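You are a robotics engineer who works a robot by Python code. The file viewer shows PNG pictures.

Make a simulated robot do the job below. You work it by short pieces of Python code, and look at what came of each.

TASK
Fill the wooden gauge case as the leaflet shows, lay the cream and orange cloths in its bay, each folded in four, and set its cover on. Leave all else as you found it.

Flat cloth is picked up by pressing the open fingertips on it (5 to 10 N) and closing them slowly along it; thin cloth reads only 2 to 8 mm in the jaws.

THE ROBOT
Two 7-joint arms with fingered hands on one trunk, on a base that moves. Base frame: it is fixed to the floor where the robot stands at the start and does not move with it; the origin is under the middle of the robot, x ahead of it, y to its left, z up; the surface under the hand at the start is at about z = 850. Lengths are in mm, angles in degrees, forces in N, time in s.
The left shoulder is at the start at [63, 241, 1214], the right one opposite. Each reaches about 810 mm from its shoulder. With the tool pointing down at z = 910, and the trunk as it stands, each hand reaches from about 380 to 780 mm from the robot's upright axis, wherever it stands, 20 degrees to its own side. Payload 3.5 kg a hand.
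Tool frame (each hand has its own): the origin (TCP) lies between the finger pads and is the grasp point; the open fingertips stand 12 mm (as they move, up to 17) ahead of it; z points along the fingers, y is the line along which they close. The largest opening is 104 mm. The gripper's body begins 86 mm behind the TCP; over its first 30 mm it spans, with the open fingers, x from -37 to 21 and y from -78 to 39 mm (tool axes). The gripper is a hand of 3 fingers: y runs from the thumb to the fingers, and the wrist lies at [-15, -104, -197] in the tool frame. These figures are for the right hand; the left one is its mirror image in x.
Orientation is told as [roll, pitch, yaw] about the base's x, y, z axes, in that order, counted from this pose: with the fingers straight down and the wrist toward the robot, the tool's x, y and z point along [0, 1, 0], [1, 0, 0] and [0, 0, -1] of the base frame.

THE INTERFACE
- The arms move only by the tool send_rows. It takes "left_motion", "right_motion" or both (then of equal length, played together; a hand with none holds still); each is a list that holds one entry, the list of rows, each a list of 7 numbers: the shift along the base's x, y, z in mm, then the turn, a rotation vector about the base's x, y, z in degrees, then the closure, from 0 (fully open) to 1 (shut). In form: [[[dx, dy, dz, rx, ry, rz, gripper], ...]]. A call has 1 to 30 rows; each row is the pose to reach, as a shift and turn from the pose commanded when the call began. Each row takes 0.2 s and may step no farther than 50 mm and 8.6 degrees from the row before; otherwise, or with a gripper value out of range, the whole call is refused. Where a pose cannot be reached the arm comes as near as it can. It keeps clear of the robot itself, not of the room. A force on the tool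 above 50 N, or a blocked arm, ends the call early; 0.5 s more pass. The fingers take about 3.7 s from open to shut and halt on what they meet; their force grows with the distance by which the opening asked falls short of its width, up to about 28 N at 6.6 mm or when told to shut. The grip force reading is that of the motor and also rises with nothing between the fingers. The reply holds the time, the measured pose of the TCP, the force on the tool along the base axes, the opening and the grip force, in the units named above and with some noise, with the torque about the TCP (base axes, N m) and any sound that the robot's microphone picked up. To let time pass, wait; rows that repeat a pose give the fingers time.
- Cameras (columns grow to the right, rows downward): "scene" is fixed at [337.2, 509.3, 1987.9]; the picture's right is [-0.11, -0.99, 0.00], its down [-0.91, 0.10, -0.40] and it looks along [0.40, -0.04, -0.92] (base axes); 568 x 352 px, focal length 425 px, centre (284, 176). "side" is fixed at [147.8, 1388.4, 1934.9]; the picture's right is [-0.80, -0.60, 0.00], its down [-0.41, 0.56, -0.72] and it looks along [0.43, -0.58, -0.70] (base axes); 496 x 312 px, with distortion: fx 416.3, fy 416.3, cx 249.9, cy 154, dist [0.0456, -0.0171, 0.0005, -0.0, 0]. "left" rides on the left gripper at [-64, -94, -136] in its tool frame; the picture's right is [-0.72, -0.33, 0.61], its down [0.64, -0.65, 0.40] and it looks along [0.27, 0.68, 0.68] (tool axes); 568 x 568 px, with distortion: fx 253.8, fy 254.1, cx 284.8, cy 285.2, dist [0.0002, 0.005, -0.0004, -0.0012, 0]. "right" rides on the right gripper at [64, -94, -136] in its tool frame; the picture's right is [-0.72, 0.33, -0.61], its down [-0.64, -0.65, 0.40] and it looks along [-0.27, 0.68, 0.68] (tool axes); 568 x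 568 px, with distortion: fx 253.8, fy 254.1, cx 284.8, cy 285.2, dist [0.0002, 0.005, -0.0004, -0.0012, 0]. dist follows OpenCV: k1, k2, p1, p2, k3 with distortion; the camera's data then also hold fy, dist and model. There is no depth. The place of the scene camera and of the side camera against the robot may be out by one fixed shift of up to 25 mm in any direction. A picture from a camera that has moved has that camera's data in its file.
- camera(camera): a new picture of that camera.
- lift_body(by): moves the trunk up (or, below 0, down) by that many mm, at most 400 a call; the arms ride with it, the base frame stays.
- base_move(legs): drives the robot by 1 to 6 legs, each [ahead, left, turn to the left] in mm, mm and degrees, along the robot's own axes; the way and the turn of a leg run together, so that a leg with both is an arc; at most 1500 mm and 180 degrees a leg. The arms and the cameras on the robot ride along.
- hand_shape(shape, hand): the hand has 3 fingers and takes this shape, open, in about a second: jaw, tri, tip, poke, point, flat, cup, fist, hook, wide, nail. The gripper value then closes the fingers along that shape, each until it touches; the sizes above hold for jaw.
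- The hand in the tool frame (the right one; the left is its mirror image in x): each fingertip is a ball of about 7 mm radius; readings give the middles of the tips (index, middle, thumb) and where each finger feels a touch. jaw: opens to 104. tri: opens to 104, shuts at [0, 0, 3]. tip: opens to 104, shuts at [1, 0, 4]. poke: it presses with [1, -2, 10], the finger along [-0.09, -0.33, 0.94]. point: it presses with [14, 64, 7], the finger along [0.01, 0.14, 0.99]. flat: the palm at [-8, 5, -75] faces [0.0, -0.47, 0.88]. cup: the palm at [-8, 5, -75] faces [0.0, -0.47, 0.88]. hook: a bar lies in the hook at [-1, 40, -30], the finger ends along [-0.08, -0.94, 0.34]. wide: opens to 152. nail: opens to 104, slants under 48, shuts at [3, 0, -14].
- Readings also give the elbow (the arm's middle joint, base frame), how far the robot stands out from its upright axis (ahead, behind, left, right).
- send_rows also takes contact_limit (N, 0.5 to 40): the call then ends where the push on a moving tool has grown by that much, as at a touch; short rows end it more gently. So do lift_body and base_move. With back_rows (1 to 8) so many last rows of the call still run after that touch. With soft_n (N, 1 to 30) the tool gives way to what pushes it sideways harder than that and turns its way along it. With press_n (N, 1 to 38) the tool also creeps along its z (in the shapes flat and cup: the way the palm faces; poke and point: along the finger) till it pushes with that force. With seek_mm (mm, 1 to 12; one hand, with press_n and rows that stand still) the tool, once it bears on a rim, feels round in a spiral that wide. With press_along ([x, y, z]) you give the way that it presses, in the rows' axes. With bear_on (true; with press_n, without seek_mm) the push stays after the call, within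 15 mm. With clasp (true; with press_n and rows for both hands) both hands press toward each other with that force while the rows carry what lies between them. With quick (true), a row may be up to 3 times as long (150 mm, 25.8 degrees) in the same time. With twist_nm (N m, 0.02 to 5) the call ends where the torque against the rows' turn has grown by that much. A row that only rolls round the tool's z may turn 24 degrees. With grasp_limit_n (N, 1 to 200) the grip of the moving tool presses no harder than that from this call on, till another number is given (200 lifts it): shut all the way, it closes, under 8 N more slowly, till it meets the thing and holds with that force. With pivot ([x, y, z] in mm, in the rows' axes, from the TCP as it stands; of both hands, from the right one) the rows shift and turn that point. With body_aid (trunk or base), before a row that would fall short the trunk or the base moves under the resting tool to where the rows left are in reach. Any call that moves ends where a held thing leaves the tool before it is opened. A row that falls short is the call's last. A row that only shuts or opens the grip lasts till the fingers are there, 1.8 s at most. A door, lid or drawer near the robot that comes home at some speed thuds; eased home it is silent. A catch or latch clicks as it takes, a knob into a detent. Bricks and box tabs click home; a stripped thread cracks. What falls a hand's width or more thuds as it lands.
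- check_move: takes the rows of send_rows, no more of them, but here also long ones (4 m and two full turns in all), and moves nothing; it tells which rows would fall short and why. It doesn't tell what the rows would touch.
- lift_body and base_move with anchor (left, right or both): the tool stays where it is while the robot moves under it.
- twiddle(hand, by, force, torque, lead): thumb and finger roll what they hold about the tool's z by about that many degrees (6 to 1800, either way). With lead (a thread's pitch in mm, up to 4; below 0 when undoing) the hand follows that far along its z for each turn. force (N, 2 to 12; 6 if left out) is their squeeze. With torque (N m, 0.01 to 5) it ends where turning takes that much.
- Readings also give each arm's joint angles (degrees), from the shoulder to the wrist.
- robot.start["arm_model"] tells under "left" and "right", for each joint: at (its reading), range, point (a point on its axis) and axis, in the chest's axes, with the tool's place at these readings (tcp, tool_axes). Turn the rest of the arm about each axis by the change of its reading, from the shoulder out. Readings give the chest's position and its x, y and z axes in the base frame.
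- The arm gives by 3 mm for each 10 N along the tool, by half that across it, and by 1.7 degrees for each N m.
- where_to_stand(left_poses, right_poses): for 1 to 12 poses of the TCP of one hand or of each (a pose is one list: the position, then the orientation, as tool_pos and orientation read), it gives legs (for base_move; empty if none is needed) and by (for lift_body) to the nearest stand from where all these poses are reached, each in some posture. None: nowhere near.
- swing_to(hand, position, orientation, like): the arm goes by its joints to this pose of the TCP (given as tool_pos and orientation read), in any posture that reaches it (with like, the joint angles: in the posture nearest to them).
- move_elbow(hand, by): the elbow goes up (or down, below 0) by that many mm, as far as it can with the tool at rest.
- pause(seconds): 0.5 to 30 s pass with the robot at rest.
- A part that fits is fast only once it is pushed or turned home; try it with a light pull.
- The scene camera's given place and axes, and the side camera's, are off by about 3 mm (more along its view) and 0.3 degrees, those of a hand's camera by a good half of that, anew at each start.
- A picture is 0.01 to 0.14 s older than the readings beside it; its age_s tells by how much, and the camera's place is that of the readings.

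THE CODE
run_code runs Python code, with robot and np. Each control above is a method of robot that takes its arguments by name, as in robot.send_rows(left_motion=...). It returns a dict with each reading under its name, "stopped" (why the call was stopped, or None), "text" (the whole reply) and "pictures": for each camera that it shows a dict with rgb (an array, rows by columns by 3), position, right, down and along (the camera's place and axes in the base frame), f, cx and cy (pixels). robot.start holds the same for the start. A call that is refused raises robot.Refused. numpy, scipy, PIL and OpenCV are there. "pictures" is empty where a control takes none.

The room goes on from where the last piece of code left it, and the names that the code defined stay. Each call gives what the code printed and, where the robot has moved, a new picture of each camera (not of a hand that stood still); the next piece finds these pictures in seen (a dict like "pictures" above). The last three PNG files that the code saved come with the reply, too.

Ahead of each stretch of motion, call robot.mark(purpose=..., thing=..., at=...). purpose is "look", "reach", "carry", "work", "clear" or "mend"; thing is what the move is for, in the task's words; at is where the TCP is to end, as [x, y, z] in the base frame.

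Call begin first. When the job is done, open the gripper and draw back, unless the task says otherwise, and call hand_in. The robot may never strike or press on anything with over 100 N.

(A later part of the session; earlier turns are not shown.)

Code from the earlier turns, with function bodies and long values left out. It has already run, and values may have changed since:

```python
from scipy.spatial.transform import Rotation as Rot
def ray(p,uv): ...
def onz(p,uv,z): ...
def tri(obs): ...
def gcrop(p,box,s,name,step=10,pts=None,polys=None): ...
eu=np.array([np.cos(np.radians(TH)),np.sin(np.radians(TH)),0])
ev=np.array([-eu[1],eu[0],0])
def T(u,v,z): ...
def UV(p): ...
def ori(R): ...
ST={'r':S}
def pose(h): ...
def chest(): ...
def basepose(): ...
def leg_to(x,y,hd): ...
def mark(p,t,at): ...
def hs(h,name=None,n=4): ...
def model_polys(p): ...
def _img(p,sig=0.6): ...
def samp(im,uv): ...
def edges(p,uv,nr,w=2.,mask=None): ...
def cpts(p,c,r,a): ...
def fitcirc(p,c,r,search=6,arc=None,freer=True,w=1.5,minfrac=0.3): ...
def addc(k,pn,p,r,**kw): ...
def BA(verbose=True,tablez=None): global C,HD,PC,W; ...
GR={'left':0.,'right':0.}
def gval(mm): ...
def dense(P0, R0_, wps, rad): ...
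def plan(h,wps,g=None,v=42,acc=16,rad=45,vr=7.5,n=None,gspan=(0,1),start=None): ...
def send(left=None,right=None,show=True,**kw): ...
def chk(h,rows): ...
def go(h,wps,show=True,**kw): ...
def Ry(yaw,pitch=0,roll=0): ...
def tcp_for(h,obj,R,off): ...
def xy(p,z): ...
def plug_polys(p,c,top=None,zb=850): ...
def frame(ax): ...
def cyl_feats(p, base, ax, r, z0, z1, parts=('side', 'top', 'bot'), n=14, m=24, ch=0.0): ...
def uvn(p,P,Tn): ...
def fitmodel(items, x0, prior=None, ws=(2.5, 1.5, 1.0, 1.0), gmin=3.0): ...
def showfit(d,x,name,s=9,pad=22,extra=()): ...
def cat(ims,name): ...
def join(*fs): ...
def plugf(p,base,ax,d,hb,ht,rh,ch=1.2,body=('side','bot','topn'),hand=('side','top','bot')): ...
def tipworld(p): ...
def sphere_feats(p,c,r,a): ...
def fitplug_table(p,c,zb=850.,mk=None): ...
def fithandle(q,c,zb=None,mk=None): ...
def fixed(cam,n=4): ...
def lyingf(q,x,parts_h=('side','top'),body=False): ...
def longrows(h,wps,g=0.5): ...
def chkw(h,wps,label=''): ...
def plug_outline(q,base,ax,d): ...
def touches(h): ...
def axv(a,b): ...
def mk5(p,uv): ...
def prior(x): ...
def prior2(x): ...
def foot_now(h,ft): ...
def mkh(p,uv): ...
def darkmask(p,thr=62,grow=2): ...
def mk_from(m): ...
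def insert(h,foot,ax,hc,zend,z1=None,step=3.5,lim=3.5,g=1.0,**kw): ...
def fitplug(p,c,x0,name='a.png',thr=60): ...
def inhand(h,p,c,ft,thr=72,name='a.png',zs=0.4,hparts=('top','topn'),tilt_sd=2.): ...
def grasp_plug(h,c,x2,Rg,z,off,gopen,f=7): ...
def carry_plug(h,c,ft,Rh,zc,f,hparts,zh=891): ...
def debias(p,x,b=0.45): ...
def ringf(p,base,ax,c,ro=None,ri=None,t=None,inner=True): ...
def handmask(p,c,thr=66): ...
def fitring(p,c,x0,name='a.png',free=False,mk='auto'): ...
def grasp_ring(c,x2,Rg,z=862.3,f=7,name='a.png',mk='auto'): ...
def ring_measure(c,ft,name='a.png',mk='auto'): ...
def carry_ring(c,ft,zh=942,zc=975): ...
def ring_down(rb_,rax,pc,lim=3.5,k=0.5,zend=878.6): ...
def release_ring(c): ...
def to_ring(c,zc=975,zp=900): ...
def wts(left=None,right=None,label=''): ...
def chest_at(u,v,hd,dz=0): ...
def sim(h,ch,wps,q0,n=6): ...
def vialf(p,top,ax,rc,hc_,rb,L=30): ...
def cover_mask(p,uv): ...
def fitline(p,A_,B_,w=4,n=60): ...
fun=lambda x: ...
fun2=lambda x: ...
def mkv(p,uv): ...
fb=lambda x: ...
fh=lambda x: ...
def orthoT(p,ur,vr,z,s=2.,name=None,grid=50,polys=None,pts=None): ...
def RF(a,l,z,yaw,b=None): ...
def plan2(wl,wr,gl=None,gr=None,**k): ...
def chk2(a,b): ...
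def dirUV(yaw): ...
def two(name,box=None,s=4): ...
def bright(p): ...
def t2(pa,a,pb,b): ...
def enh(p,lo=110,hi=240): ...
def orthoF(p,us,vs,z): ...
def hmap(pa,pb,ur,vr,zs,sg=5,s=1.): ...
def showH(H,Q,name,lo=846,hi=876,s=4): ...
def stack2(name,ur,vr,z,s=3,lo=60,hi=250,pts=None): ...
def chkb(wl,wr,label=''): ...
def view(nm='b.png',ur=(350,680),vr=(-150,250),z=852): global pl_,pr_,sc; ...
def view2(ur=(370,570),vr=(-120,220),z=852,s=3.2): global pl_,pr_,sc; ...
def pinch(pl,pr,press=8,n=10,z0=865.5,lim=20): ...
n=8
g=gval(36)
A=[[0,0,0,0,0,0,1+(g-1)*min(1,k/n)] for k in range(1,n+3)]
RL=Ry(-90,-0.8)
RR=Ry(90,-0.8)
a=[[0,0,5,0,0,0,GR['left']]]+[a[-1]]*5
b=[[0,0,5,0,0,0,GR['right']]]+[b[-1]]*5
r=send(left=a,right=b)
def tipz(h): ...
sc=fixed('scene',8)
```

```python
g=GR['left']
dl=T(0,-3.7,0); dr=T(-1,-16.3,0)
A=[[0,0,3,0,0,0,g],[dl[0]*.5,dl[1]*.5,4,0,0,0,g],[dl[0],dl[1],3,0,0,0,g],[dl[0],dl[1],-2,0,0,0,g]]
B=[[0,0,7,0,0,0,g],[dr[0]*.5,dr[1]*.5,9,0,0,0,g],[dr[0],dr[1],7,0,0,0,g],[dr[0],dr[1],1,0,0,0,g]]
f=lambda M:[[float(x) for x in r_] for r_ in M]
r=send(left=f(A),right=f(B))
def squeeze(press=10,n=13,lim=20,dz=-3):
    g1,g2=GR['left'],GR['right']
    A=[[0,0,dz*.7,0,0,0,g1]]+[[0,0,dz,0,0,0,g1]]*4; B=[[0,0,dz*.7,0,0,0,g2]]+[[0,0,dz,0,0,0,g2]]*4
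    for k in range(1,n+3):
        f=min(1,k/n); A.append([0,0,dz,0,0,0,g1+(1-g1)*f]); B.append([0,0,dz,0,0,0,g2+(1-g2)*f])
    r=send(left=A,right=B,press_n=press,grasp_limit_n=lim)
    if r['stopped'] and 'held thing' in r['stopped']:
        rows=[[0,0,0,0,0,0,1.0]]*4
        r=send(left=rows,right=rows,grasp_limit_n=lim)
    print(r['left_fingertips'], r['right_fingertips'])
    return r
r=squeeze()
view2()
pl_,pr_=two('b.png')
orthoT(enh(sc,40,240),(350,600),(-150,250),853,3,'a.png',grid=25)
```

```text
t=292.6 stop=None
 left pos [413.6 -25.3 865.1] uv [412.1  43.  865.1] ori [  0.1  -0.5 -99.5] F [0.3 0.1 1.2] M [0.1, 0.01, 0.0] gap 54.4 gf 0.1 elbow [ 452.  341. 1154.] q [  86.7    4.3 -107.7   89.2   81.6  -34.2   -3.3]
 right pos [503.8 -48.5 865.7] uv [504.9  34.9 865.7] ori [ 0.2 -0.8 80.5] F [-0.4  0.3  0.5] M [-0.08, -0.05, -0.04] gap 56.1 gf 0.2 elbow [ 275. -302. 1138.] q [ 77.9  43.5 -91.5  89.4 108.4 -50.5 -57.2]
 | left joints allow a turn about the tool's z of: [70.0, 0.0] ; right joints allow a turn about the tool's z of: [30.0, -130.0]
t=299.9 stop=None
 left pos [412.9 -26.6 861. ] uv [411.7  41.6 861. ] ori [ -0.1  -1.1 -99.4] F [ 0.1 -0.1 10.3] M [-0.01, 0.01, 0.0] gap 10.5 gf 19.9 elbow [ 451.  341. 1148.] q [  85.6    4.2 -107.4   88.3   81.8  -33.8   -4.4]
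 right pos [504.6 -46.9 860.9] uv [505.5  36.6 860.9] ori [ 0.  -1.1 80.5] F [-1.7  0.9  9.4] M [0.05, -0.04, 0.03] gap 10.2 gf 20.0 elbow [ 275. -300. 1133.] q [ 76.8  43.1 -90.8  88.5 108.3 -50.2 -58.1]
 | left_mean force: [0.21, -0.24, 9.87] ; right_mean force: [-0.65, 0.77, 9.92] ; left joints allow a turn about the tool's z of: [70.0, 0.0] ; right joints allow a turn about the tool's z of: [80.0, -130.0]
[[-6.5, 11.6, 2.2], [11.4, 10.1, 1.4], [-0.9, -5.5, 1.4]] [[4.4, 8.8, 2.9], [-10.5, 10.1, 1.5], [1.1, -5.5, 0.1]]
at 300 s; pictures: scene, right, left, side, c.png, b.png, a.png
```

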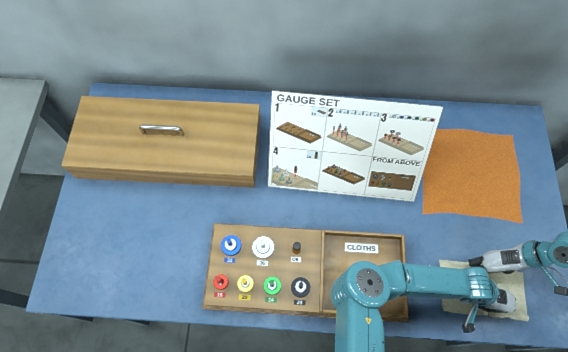

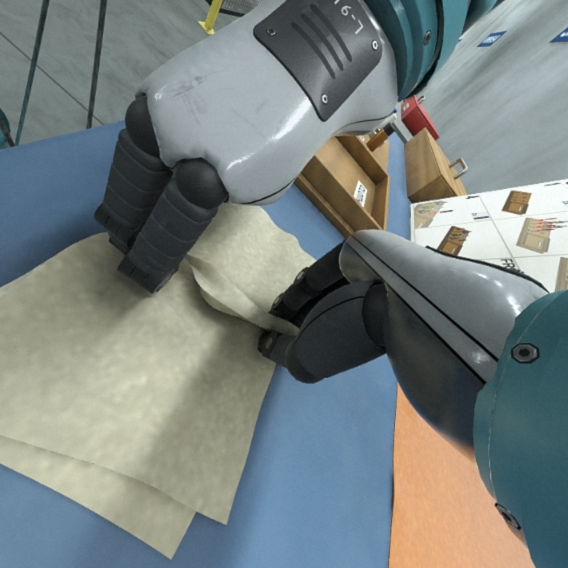

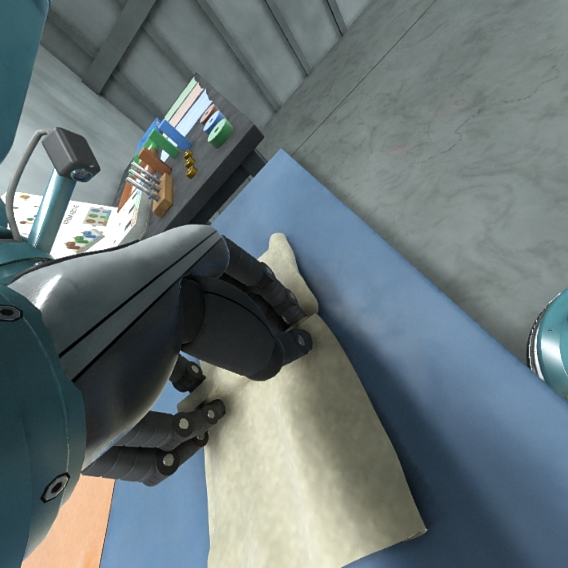

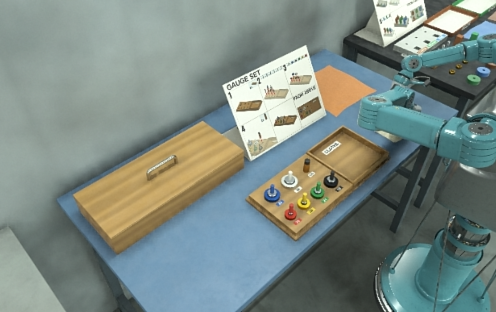

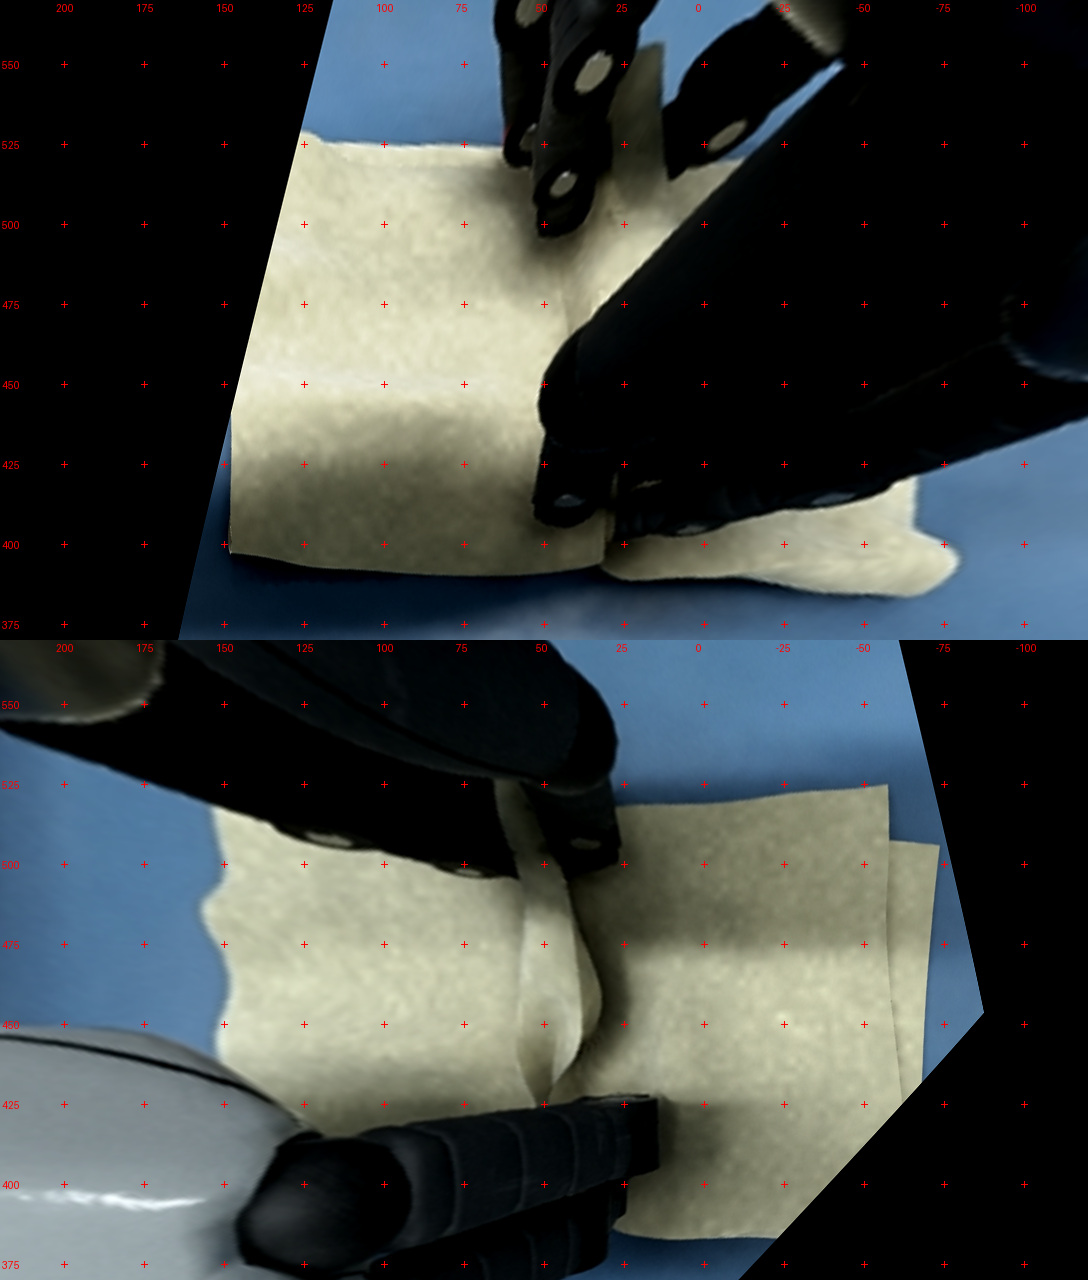

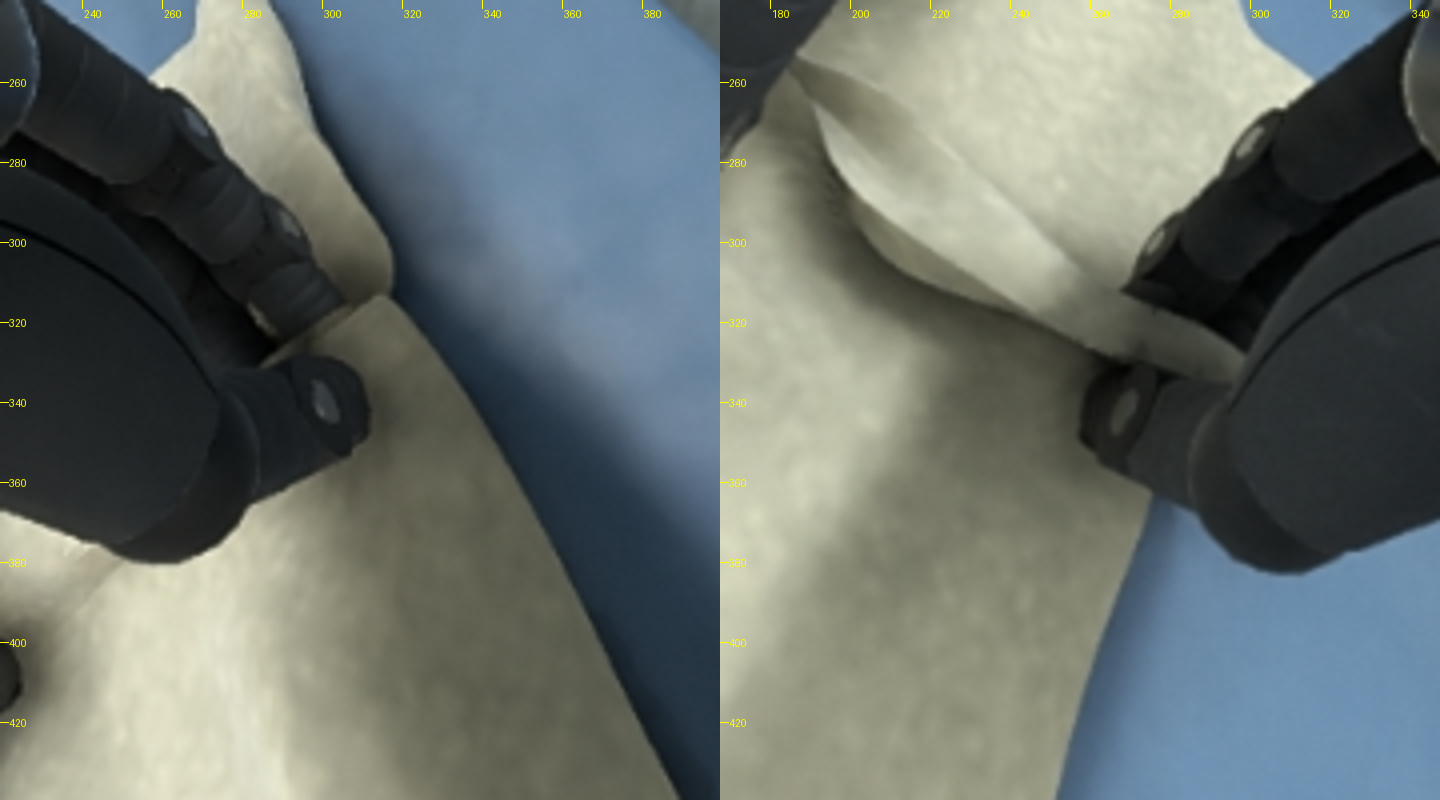

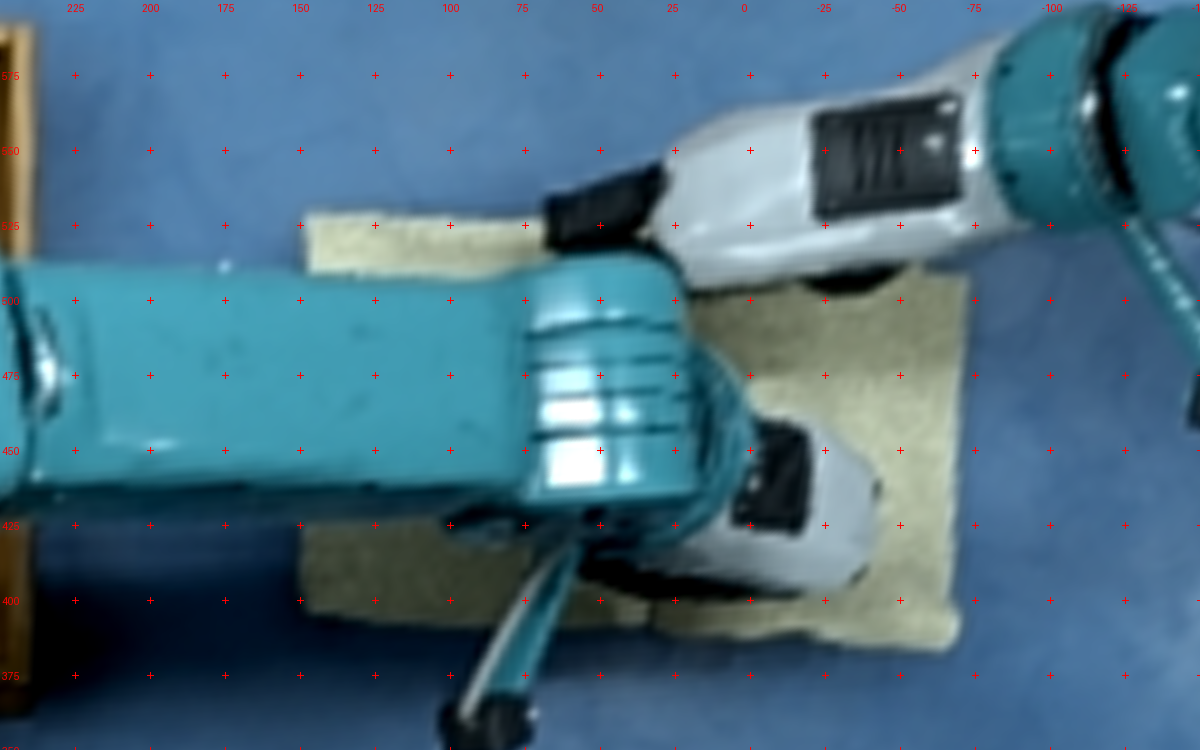

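```python
def LN(R,a): return Rot.from_rotvec(np.radians(a)*eu).as_matrix()@R
# +a about u: tool z (down) swings toward +v, so the wrist leans to -v
print(LN(Ry(-90),15)[:,2]@ev)
for un,uf in ((428,522),(418,512)):
  for lean in (0,15):
    wl=[(T(412,40,1020),Ry(-90)),(T(un,200,1025),LN(Ry(-90),lean)),(T(un,430,1015),LN(Ry(-90),lean)),(T(un,420,975),LN(Ry(-90),lean)),(T(un,312,882),LN(Ry(-90),15))]
    wr=[(T(506,38,1020),Ry(90)),(T(uf,200,1025),LN(Ry(90),lean)),(T(uf,430,1015),LN(Ry(90),lean)),(T(uf,420,975),LN(Ry(90),lean)),(T(uf,312,882),LN(Ry(90),15))]
    chkb(wl,wr,'%d %d'%(un,lean))
```

```text
0.25881904510252063
428 0 -> right hand would fall short: row 3, 4 (row 3: joint 2 at its end (1 is at the shoulder); short by 27.0 mm and 0.0 degrees; another posture of the arm reaches the last pose; with body_aid the robot looks for a place from which the rows are in reach) | left fingertips at the last pose, as now bent (base frame): [[467.0, 230.0, 872.0], [484.0, 228.0, 873.0], [474.0, 244.0, 878.0]] | right fingertips at the last pose, as
428 15 -> every row is in reach | left fingertips at the last pose, as now bent (base frame): [[467.0, 230.0, 872.0], [484.0, 228.0, 873.0], [474.0, 244.0, 878.0]] | right fingertips at the last pose, as now bent (base frame): [[562.0, 231.0, 876.0], [578.0, 229.0, 877.0], [564.0, 216.0, 875.0]]
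418 0 -> right hand would fall short: row 3, 4 (row 3: joint 2 at its end (1 is at the shoulder); short by 19.0 mm and 0.0 degrees; another posture of the arm reaches the last pose; with body_aid the robot looks for a place from which the rows are in reach) | left fingertips at the last pose, as now bent (base frame): [[457.0, 232.0, 872.0], [474.0, 230.0, 873.0], [464.0, 246.0, 878.0]] | right fingertips at the last pose, as
418 15 -> every row is in reach | left fingertips at the last pose, as now bent (base frame): [[457.0, 232.0, 872.0], [474.0, 230.0, 873.0], [464.0, 246.0, 878.0]] | right fingertips at the last pose, as now bent (base frame): [[552.0, 232.0, 876.0], [568.0, 231.0, 877.0], [554.0, 218.0, 875.0]]
at 300 s; pictures: scene, side
```

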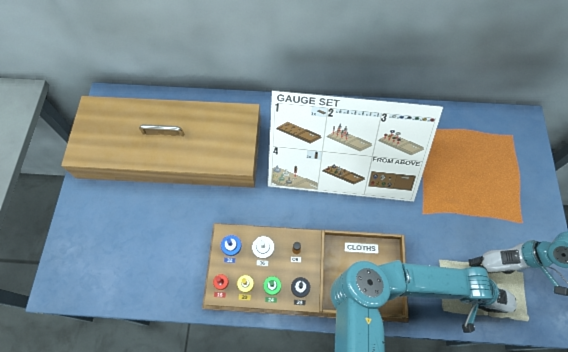

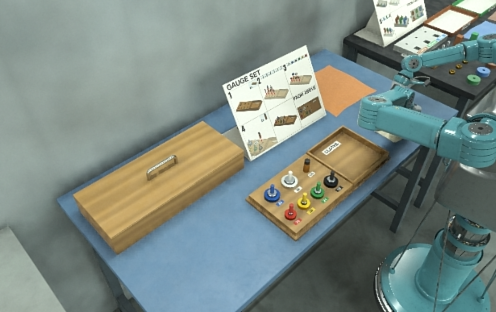

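```python
mark('carry','cream cloth, folded in four',T(424,315,882))
wl=[(T(412,42,940),None),(T(416,60,1020),LN(Ry(-90,-1),4))]
wr=[(T(506,38,940),None),(T(512,60,1020),LN(Ry(90,-1),4))]
a,b=plan2(wl,wr,gl=1,gr=1,v=22,acc=7,rad=40); chk2(a,b)
r=send(left=a,right=b)
pl_=hs('left'); pr_=hs('right'); sc=fixed('scene'); sd=fixed('side')
cat([gcrop(sd,(330,50,450,170),6,None,10),gcrop(sc,(440,230,568,340),6,None,10)],'a.png')
```

```text
check 11 every row is in reach | []
t=302.4 stop=None
 left pos [ 420.5   -7.5 1015.4] uv [ 416.    61.6 1015.4] ori [ -0.1   3.5 -99.4] F [0.1 0.1 0.4] M [0.03, -0.02, 0.0] gap 7.5 gf 19.5 elbow [ 459.  360. 1244.] q [102.7   8.1 -96.   97.1  96.5 -50.8  -2.3]
 right pos [ 513.8  -26.7 1015.3] uv [ 511.2   58.  1015.3] ori [ 0.4 -4.8 80.9] F [-0.8  0.1 -1. ] M [0.09, -0.04, -0.07] gap 6.5 gf 19.9 elbow [ 281. -308. 1194.] q [ 90.7  44.8 -83.9  95.1 115.5 -61.5 -47.2]
 | left joints allow a turn about the tool's z of: [80.0, -130.0] ; right joints allow a turn about the tool's z of: [80.0, -140.0]
at 303 s; pictures: scene, right, left, side, a.png
```

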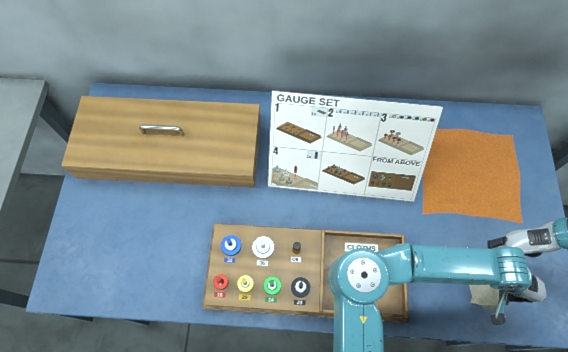

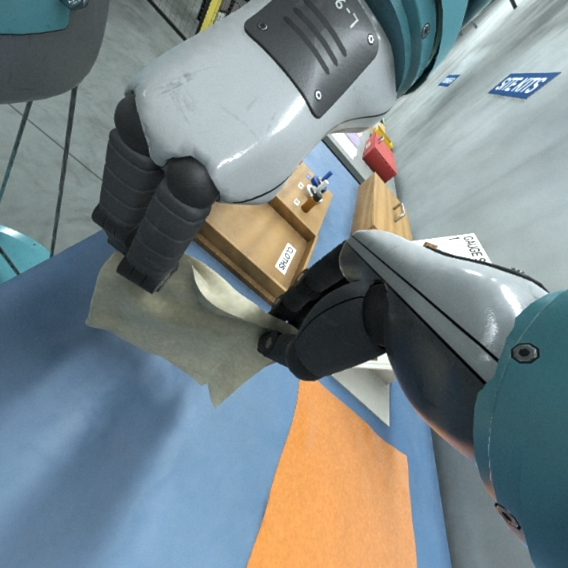

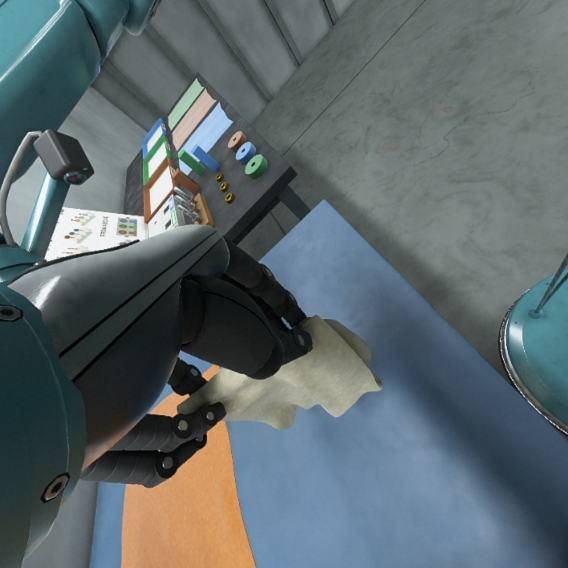

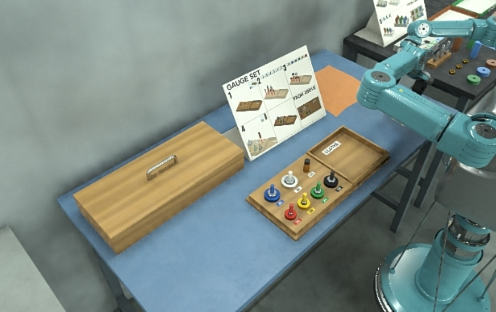

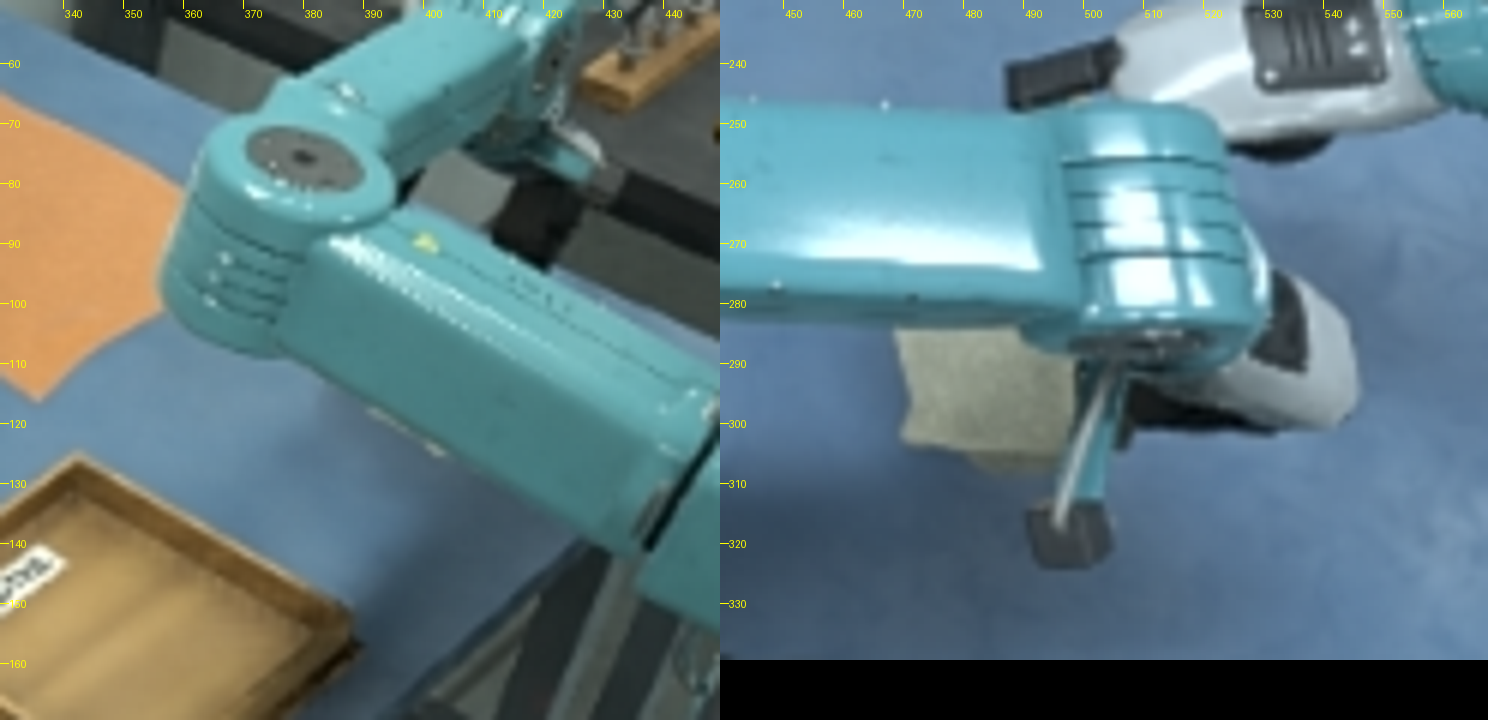

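```python
cat([gcrop(enh(pl_,30,220),(170,290,400,450),4,None,10),gcrop(enh(pr_,30,220),(70,240,300,420),4,None,10)],'a.png')
for o in ([(pl_,(382,387)),(sc,(469.5,302.5))],[(pr_,(86,323)),(sc,(481,306))],[(pr_,(86,323)),(pl_,(372,360))]):
    X,e=tri(o); print(UV(X),e)
```

```text
[415.1  90.5 884.7] [array([ 0.1, -0. ]), array([ 0., -0.])]
[404.7  54.9 872. ] [array([7.4, 1.9]), array([1.1, 2.2])]
[405.2  56.8 870.8] [array([9.3, 1.2]), array([ 2.8, -5.8])]
at 303 s; pictures: a.png
```

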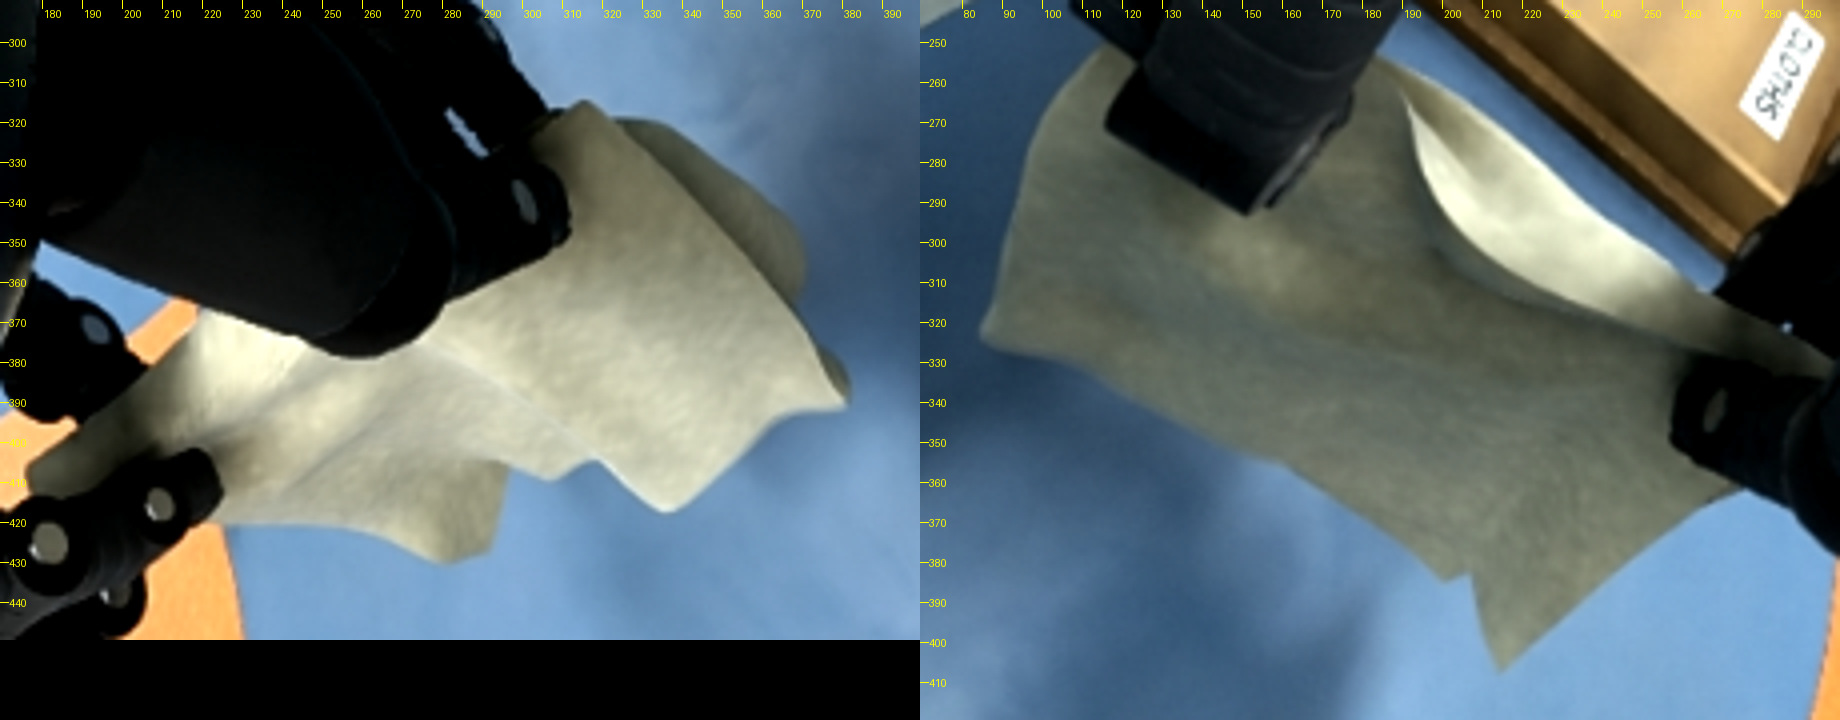

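```python
for px in [(86,323),(200,385),(214,407)]: print('R',px,UV(onz(pr_,px,890)))
for px in [(382,390),(336,417),(290,428),(280,430)]: print('L',px,UV(onz(pl_,px,887)))
RL=LN(Ry(-90,-1),15); RR=LN(Ry(90,-1),15)
wl=[(T(420,140,1042),LN(Ry(-90,-1),8)),(T(424,360,1042),RL),(T(424,438,1030),RL)]
wr=[(T(515,137,1042),LN(Ry(90,-1),8)),(T(519,358,1042),RR),(T(519,436,1030),RR)]
a,b=plan2(wl,wr,gl=1,gr=1,v=28,acc=6,rad=60); chk2(a,b)
```

```text
R (86, 323) [402.5  46.2 890. ]
R (200, 385) [515.6  55.3 890. ]
R (214, 407) [539.1  45.3 890. ]
L (382, 390) [416.3  93.2 887. ]
L (336, 417) [472.3  91.1 887. ]
L (290, 428) [529.3  75.1 887. ]
L (280, 430) [543.   70.8 887. ]
check 19 every row is in reach | []
at 303 s; pictures: scene, side
```

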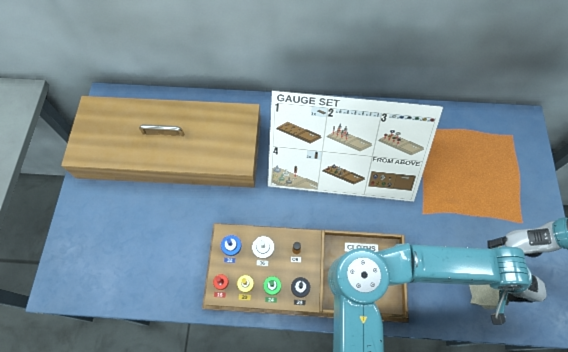

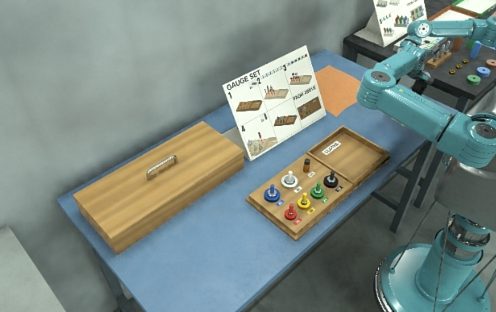

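```python
wl=[(T(419,140,1042),LN(Ry(-90,-1),8)),(T(422,360,1042),RL),(T(422,440,1022),RL)]
wr=[(T(514,137,1042),LN(Ry(90,-1),8)),(T(517,358,1042),RR),(T(517,438,1022),RR)]
a,b=plan2(wl,wr,gl=1,gr=1,v=28,acc=6,rad=60); chk2(a,b)
r=send(left=a,right=b)
pl_=hs('left'); pr_=hs('right'); sc=fixed('scene'); sd=fixed('side')
cat([gcrop(sd,(270,90,400,220),6,None,10),gcrop(sc,(290,215,420,345),6,None,10)],'a.png')
```

```text
check 19 every row is in reach | []
t=307.4 stop=None
 left pos [ 488.8  365.2 1022. ] uv [ 422.2  440.5 1022. ] ori [  0.1  14.1 -99.5] F [ 0.  -0.3  0.7] M [0.09, -0.05, -0.01] gap 7.5 gf 20.0 elbow [ 341.  636. 1233.] q [104.7  67.8 -94.9 116.7 109.2 -73.8 -43.5]
 right pos [ 581.8  347.4 1021.7] uv [ 516.9  438.2 1021.7] ori [  0.  -16.2  80.3] F [-0.2  0.3 -0.2] M [-0.03, 0.02, -0.02] gap 6.5 gf 19.8 elbow [ 374.   -8. 1180.] q [ 88.5 -17.8 -81.4  43.5 108.5 -47.1 -41.5]
 | left joints allow a turn about the tool's z of: [80.0, -70.0] ; right joints allow a turn about the tool's z of: [10.0, -10.0]
at 308 s; pictures: scene, right, left, side, a.png
```

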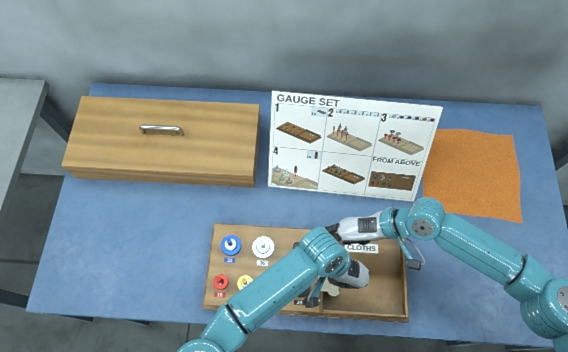

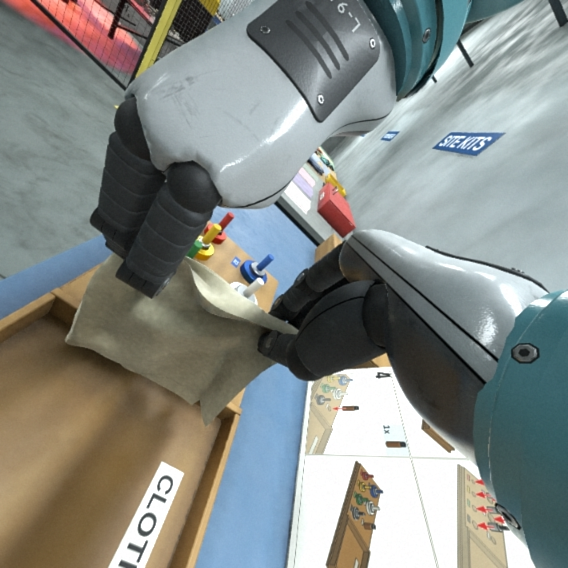

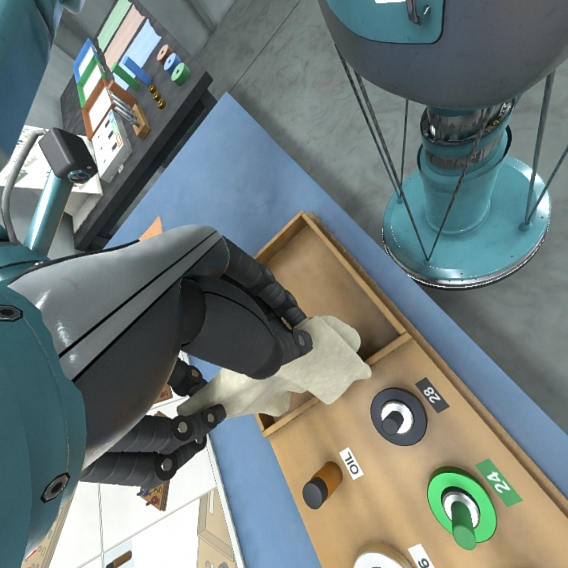

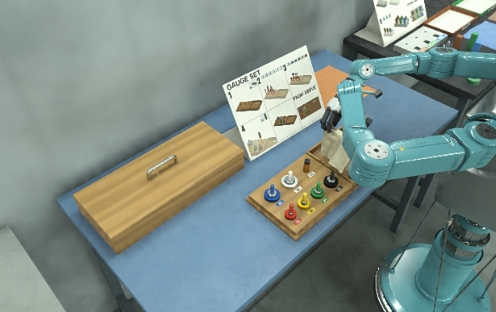

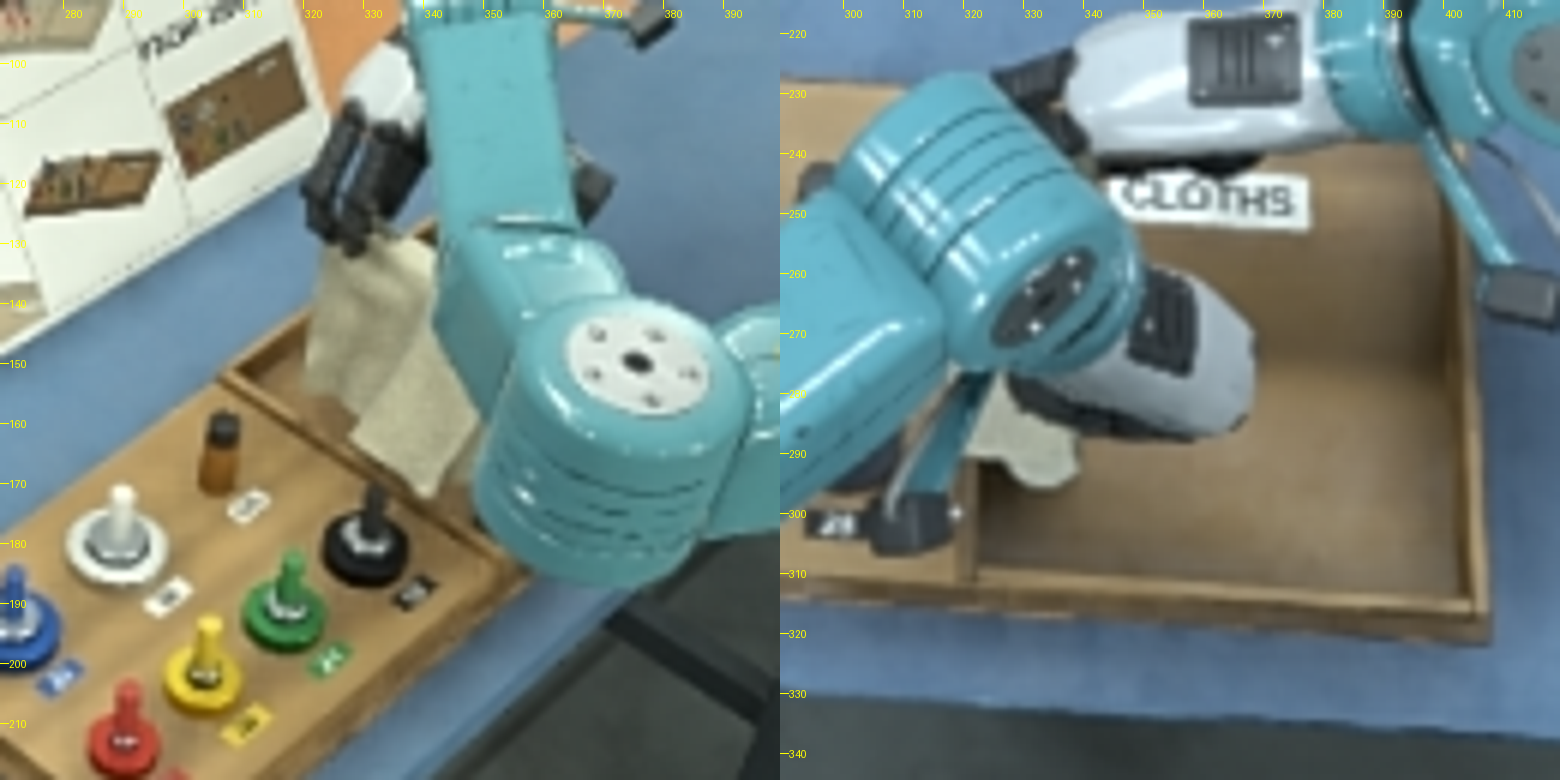

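```python
wl=[(T(422,432,998),None),(T(422,405,973),None),(T(422,317,887),None)]
wr=[(T(517,430,998),None),(T(517,403,973),None),(T(517,315,887),None)]
a,b=plan2(wl,wr,gl=1,gr=1,v=14,acc=6,rad=12); chk2(a,b)
r=send(left=a,right=b)
pl_=hs('left'); pr_=hs('right'); sc=fixed('scene'); sd=fixed('side')
cat([gcrop(sd,(290,105,400,200),7,None,10),gcrop(sc,(305,220,420,330),7,None,10)],'a.png')
stack2('c.png',(360,600),(230,500),865,3,40,255)
```

```text
check 16 every row is in reach | []
t=311.4 stop=None
 left pos [469.  243.  886.7] uv [422.7 316.7 886.7] ori [  0.   14.2 -99.4] F [ 0.4 -0.1  1.1] M [0.08, -0.03, 0.0] gap 7.5 gf 19.4 elbow [ 418.  550. 1185.] q [  90.9   45.4 -105.2  113.7   87.4  -52.9  -23.8]
 right pos [562.9 225.7 887.2] uv [518.2 315.1 887.2] ori [ -0.1 -16.2  80.3] F [-0.6  1.2  0.1] M [-0.13, -0.01, -0.03] gap 6.5 gf 19.9 elbow [ 358. -126. 1100.] q [ 74.    5.5 -87.   64.8 107.7 -38.4 -50.7]
 | left joints allow a turn about the tool's z of: [80.0, -160.0] ; right joints allow a turn about the tool's z of: [10.0, -30.0]
at 311 s; pictures: scene, right, left, side, a.png, c.png
```

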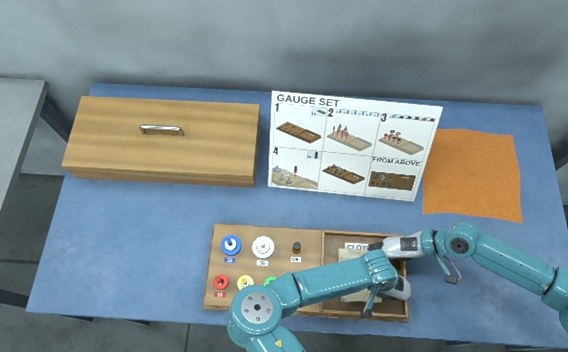

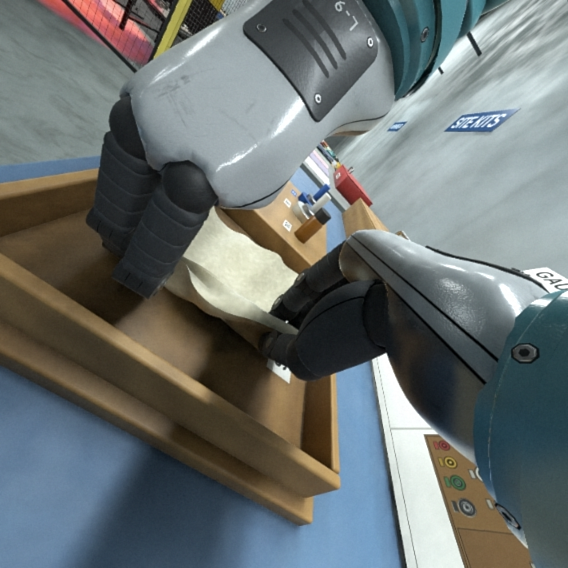

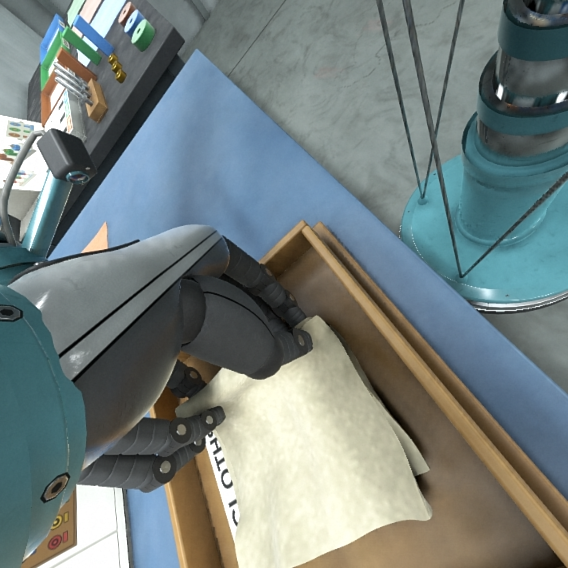

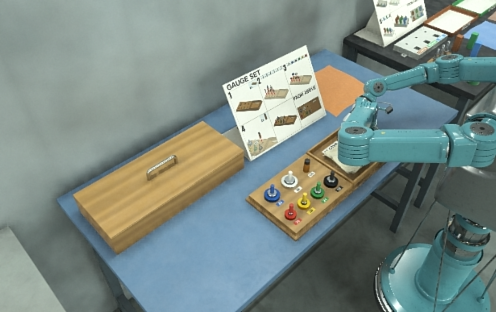

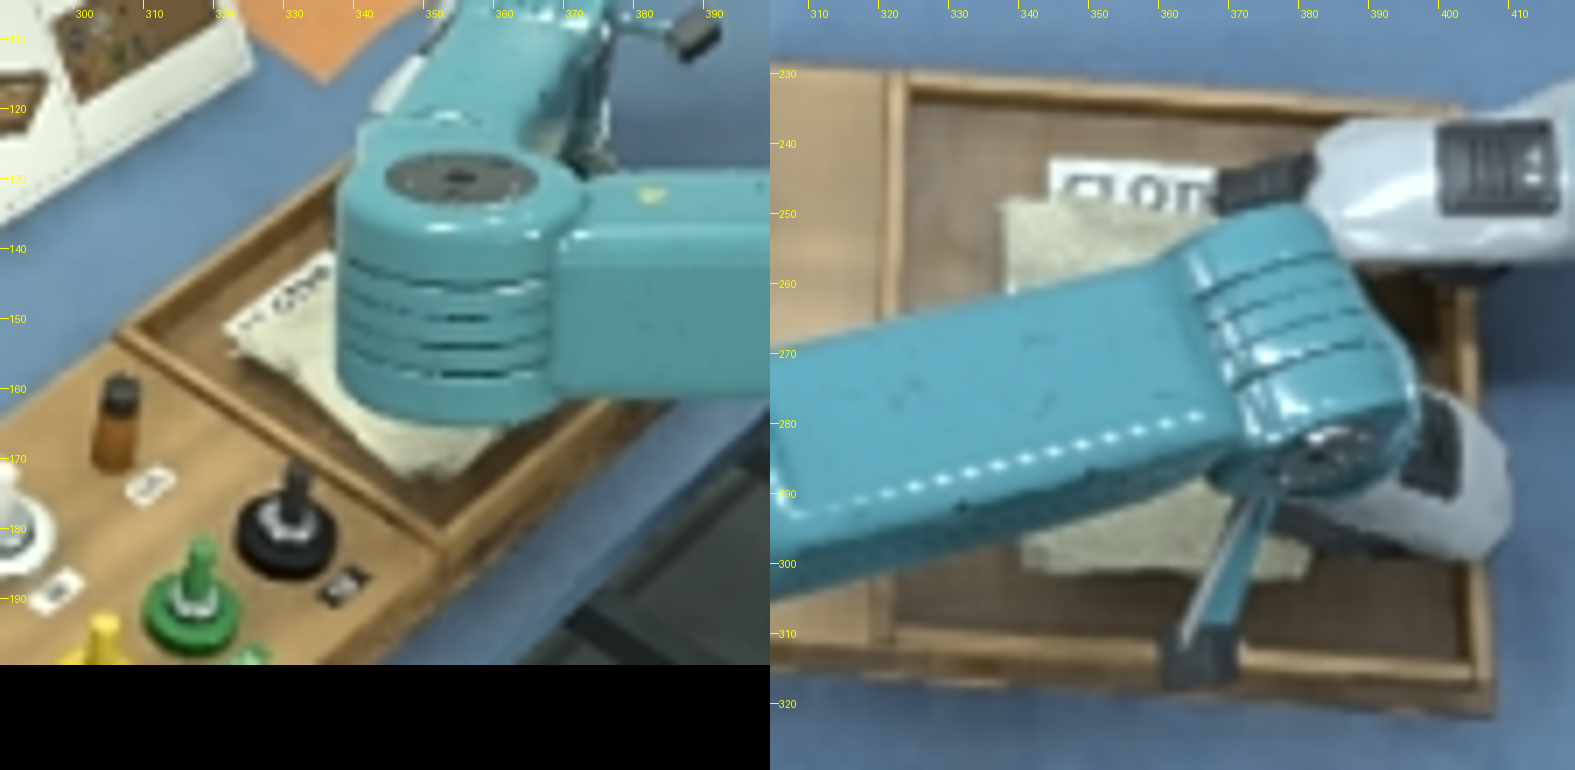

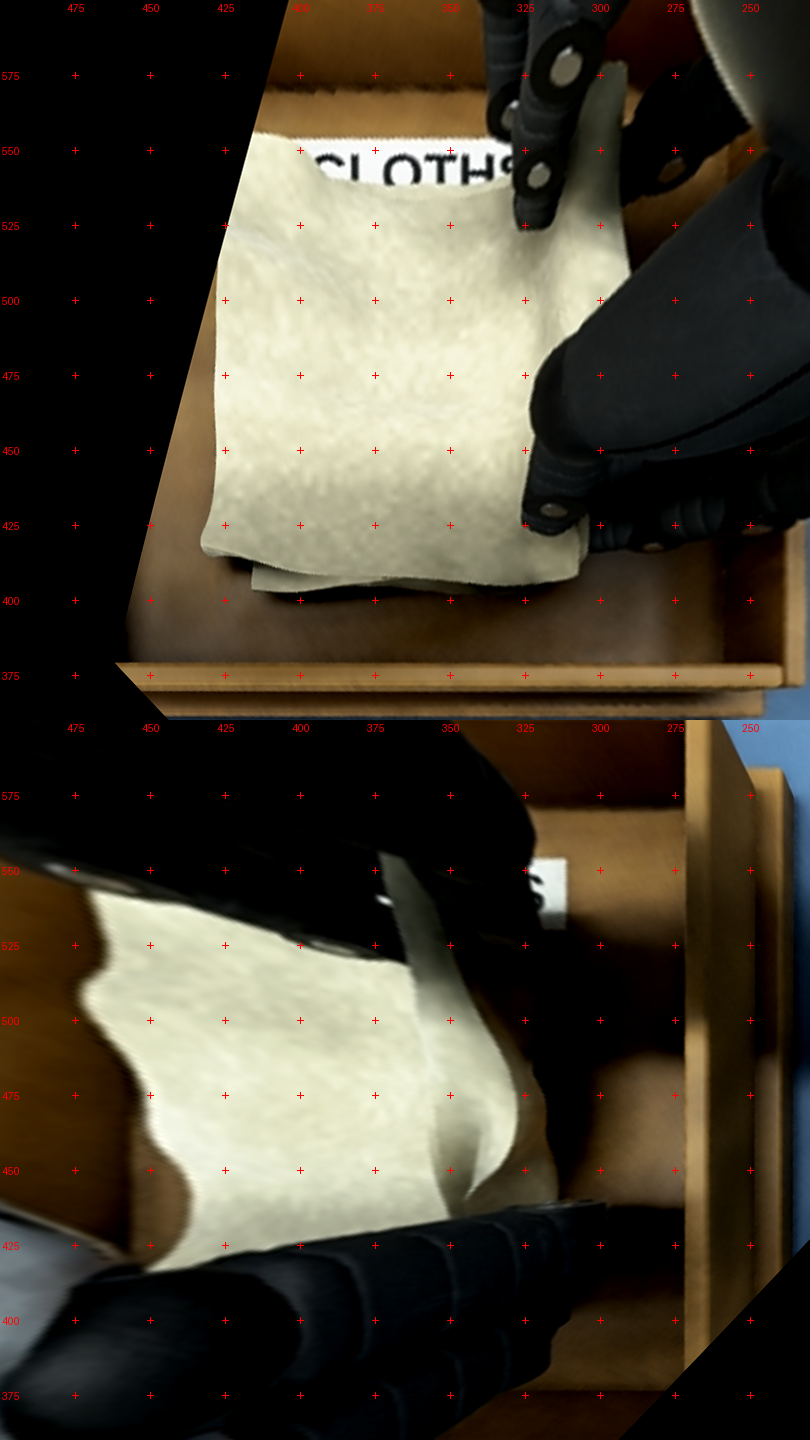

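```python
P,R=pose('left')
for nm,px in (('PIP closed',(268,272)),('DIP closed',(292,298)),('PIP gap24',(263,263)),('DIP gap24',(287,288))):
    d=ray(pl_,px)[0]; o=R.T@(pl_['position']-P); d=R.T@d; t=(-15-o[0])/d[0]; X=o+d*t; print(nm,np.round(X,1),np.round(UV(P+R@X),1))
for px in [(0,255),(150,352),(310,458)]: print(np.round(UV(onz(pr_,px,888)),1))
```

```text
PIP closed [-15.   30.5 -30.3] [407.8 279.7 908.6]
DIP closed [-15.   14.9 -12.4] [407.8 299.2 895.1]
PIP gap24 [-15.   39.5 -31.6] [407.8 270.6 907.7]
DIP gap24 [-15.   25.  -12.4] [407.8 289.4 892.6]
[396.2 256.  888. ]
[457.7 256.  888. ]
[557.1 255.4 888. ]
at 311 s; pictures: none, as the robot has not moved
```

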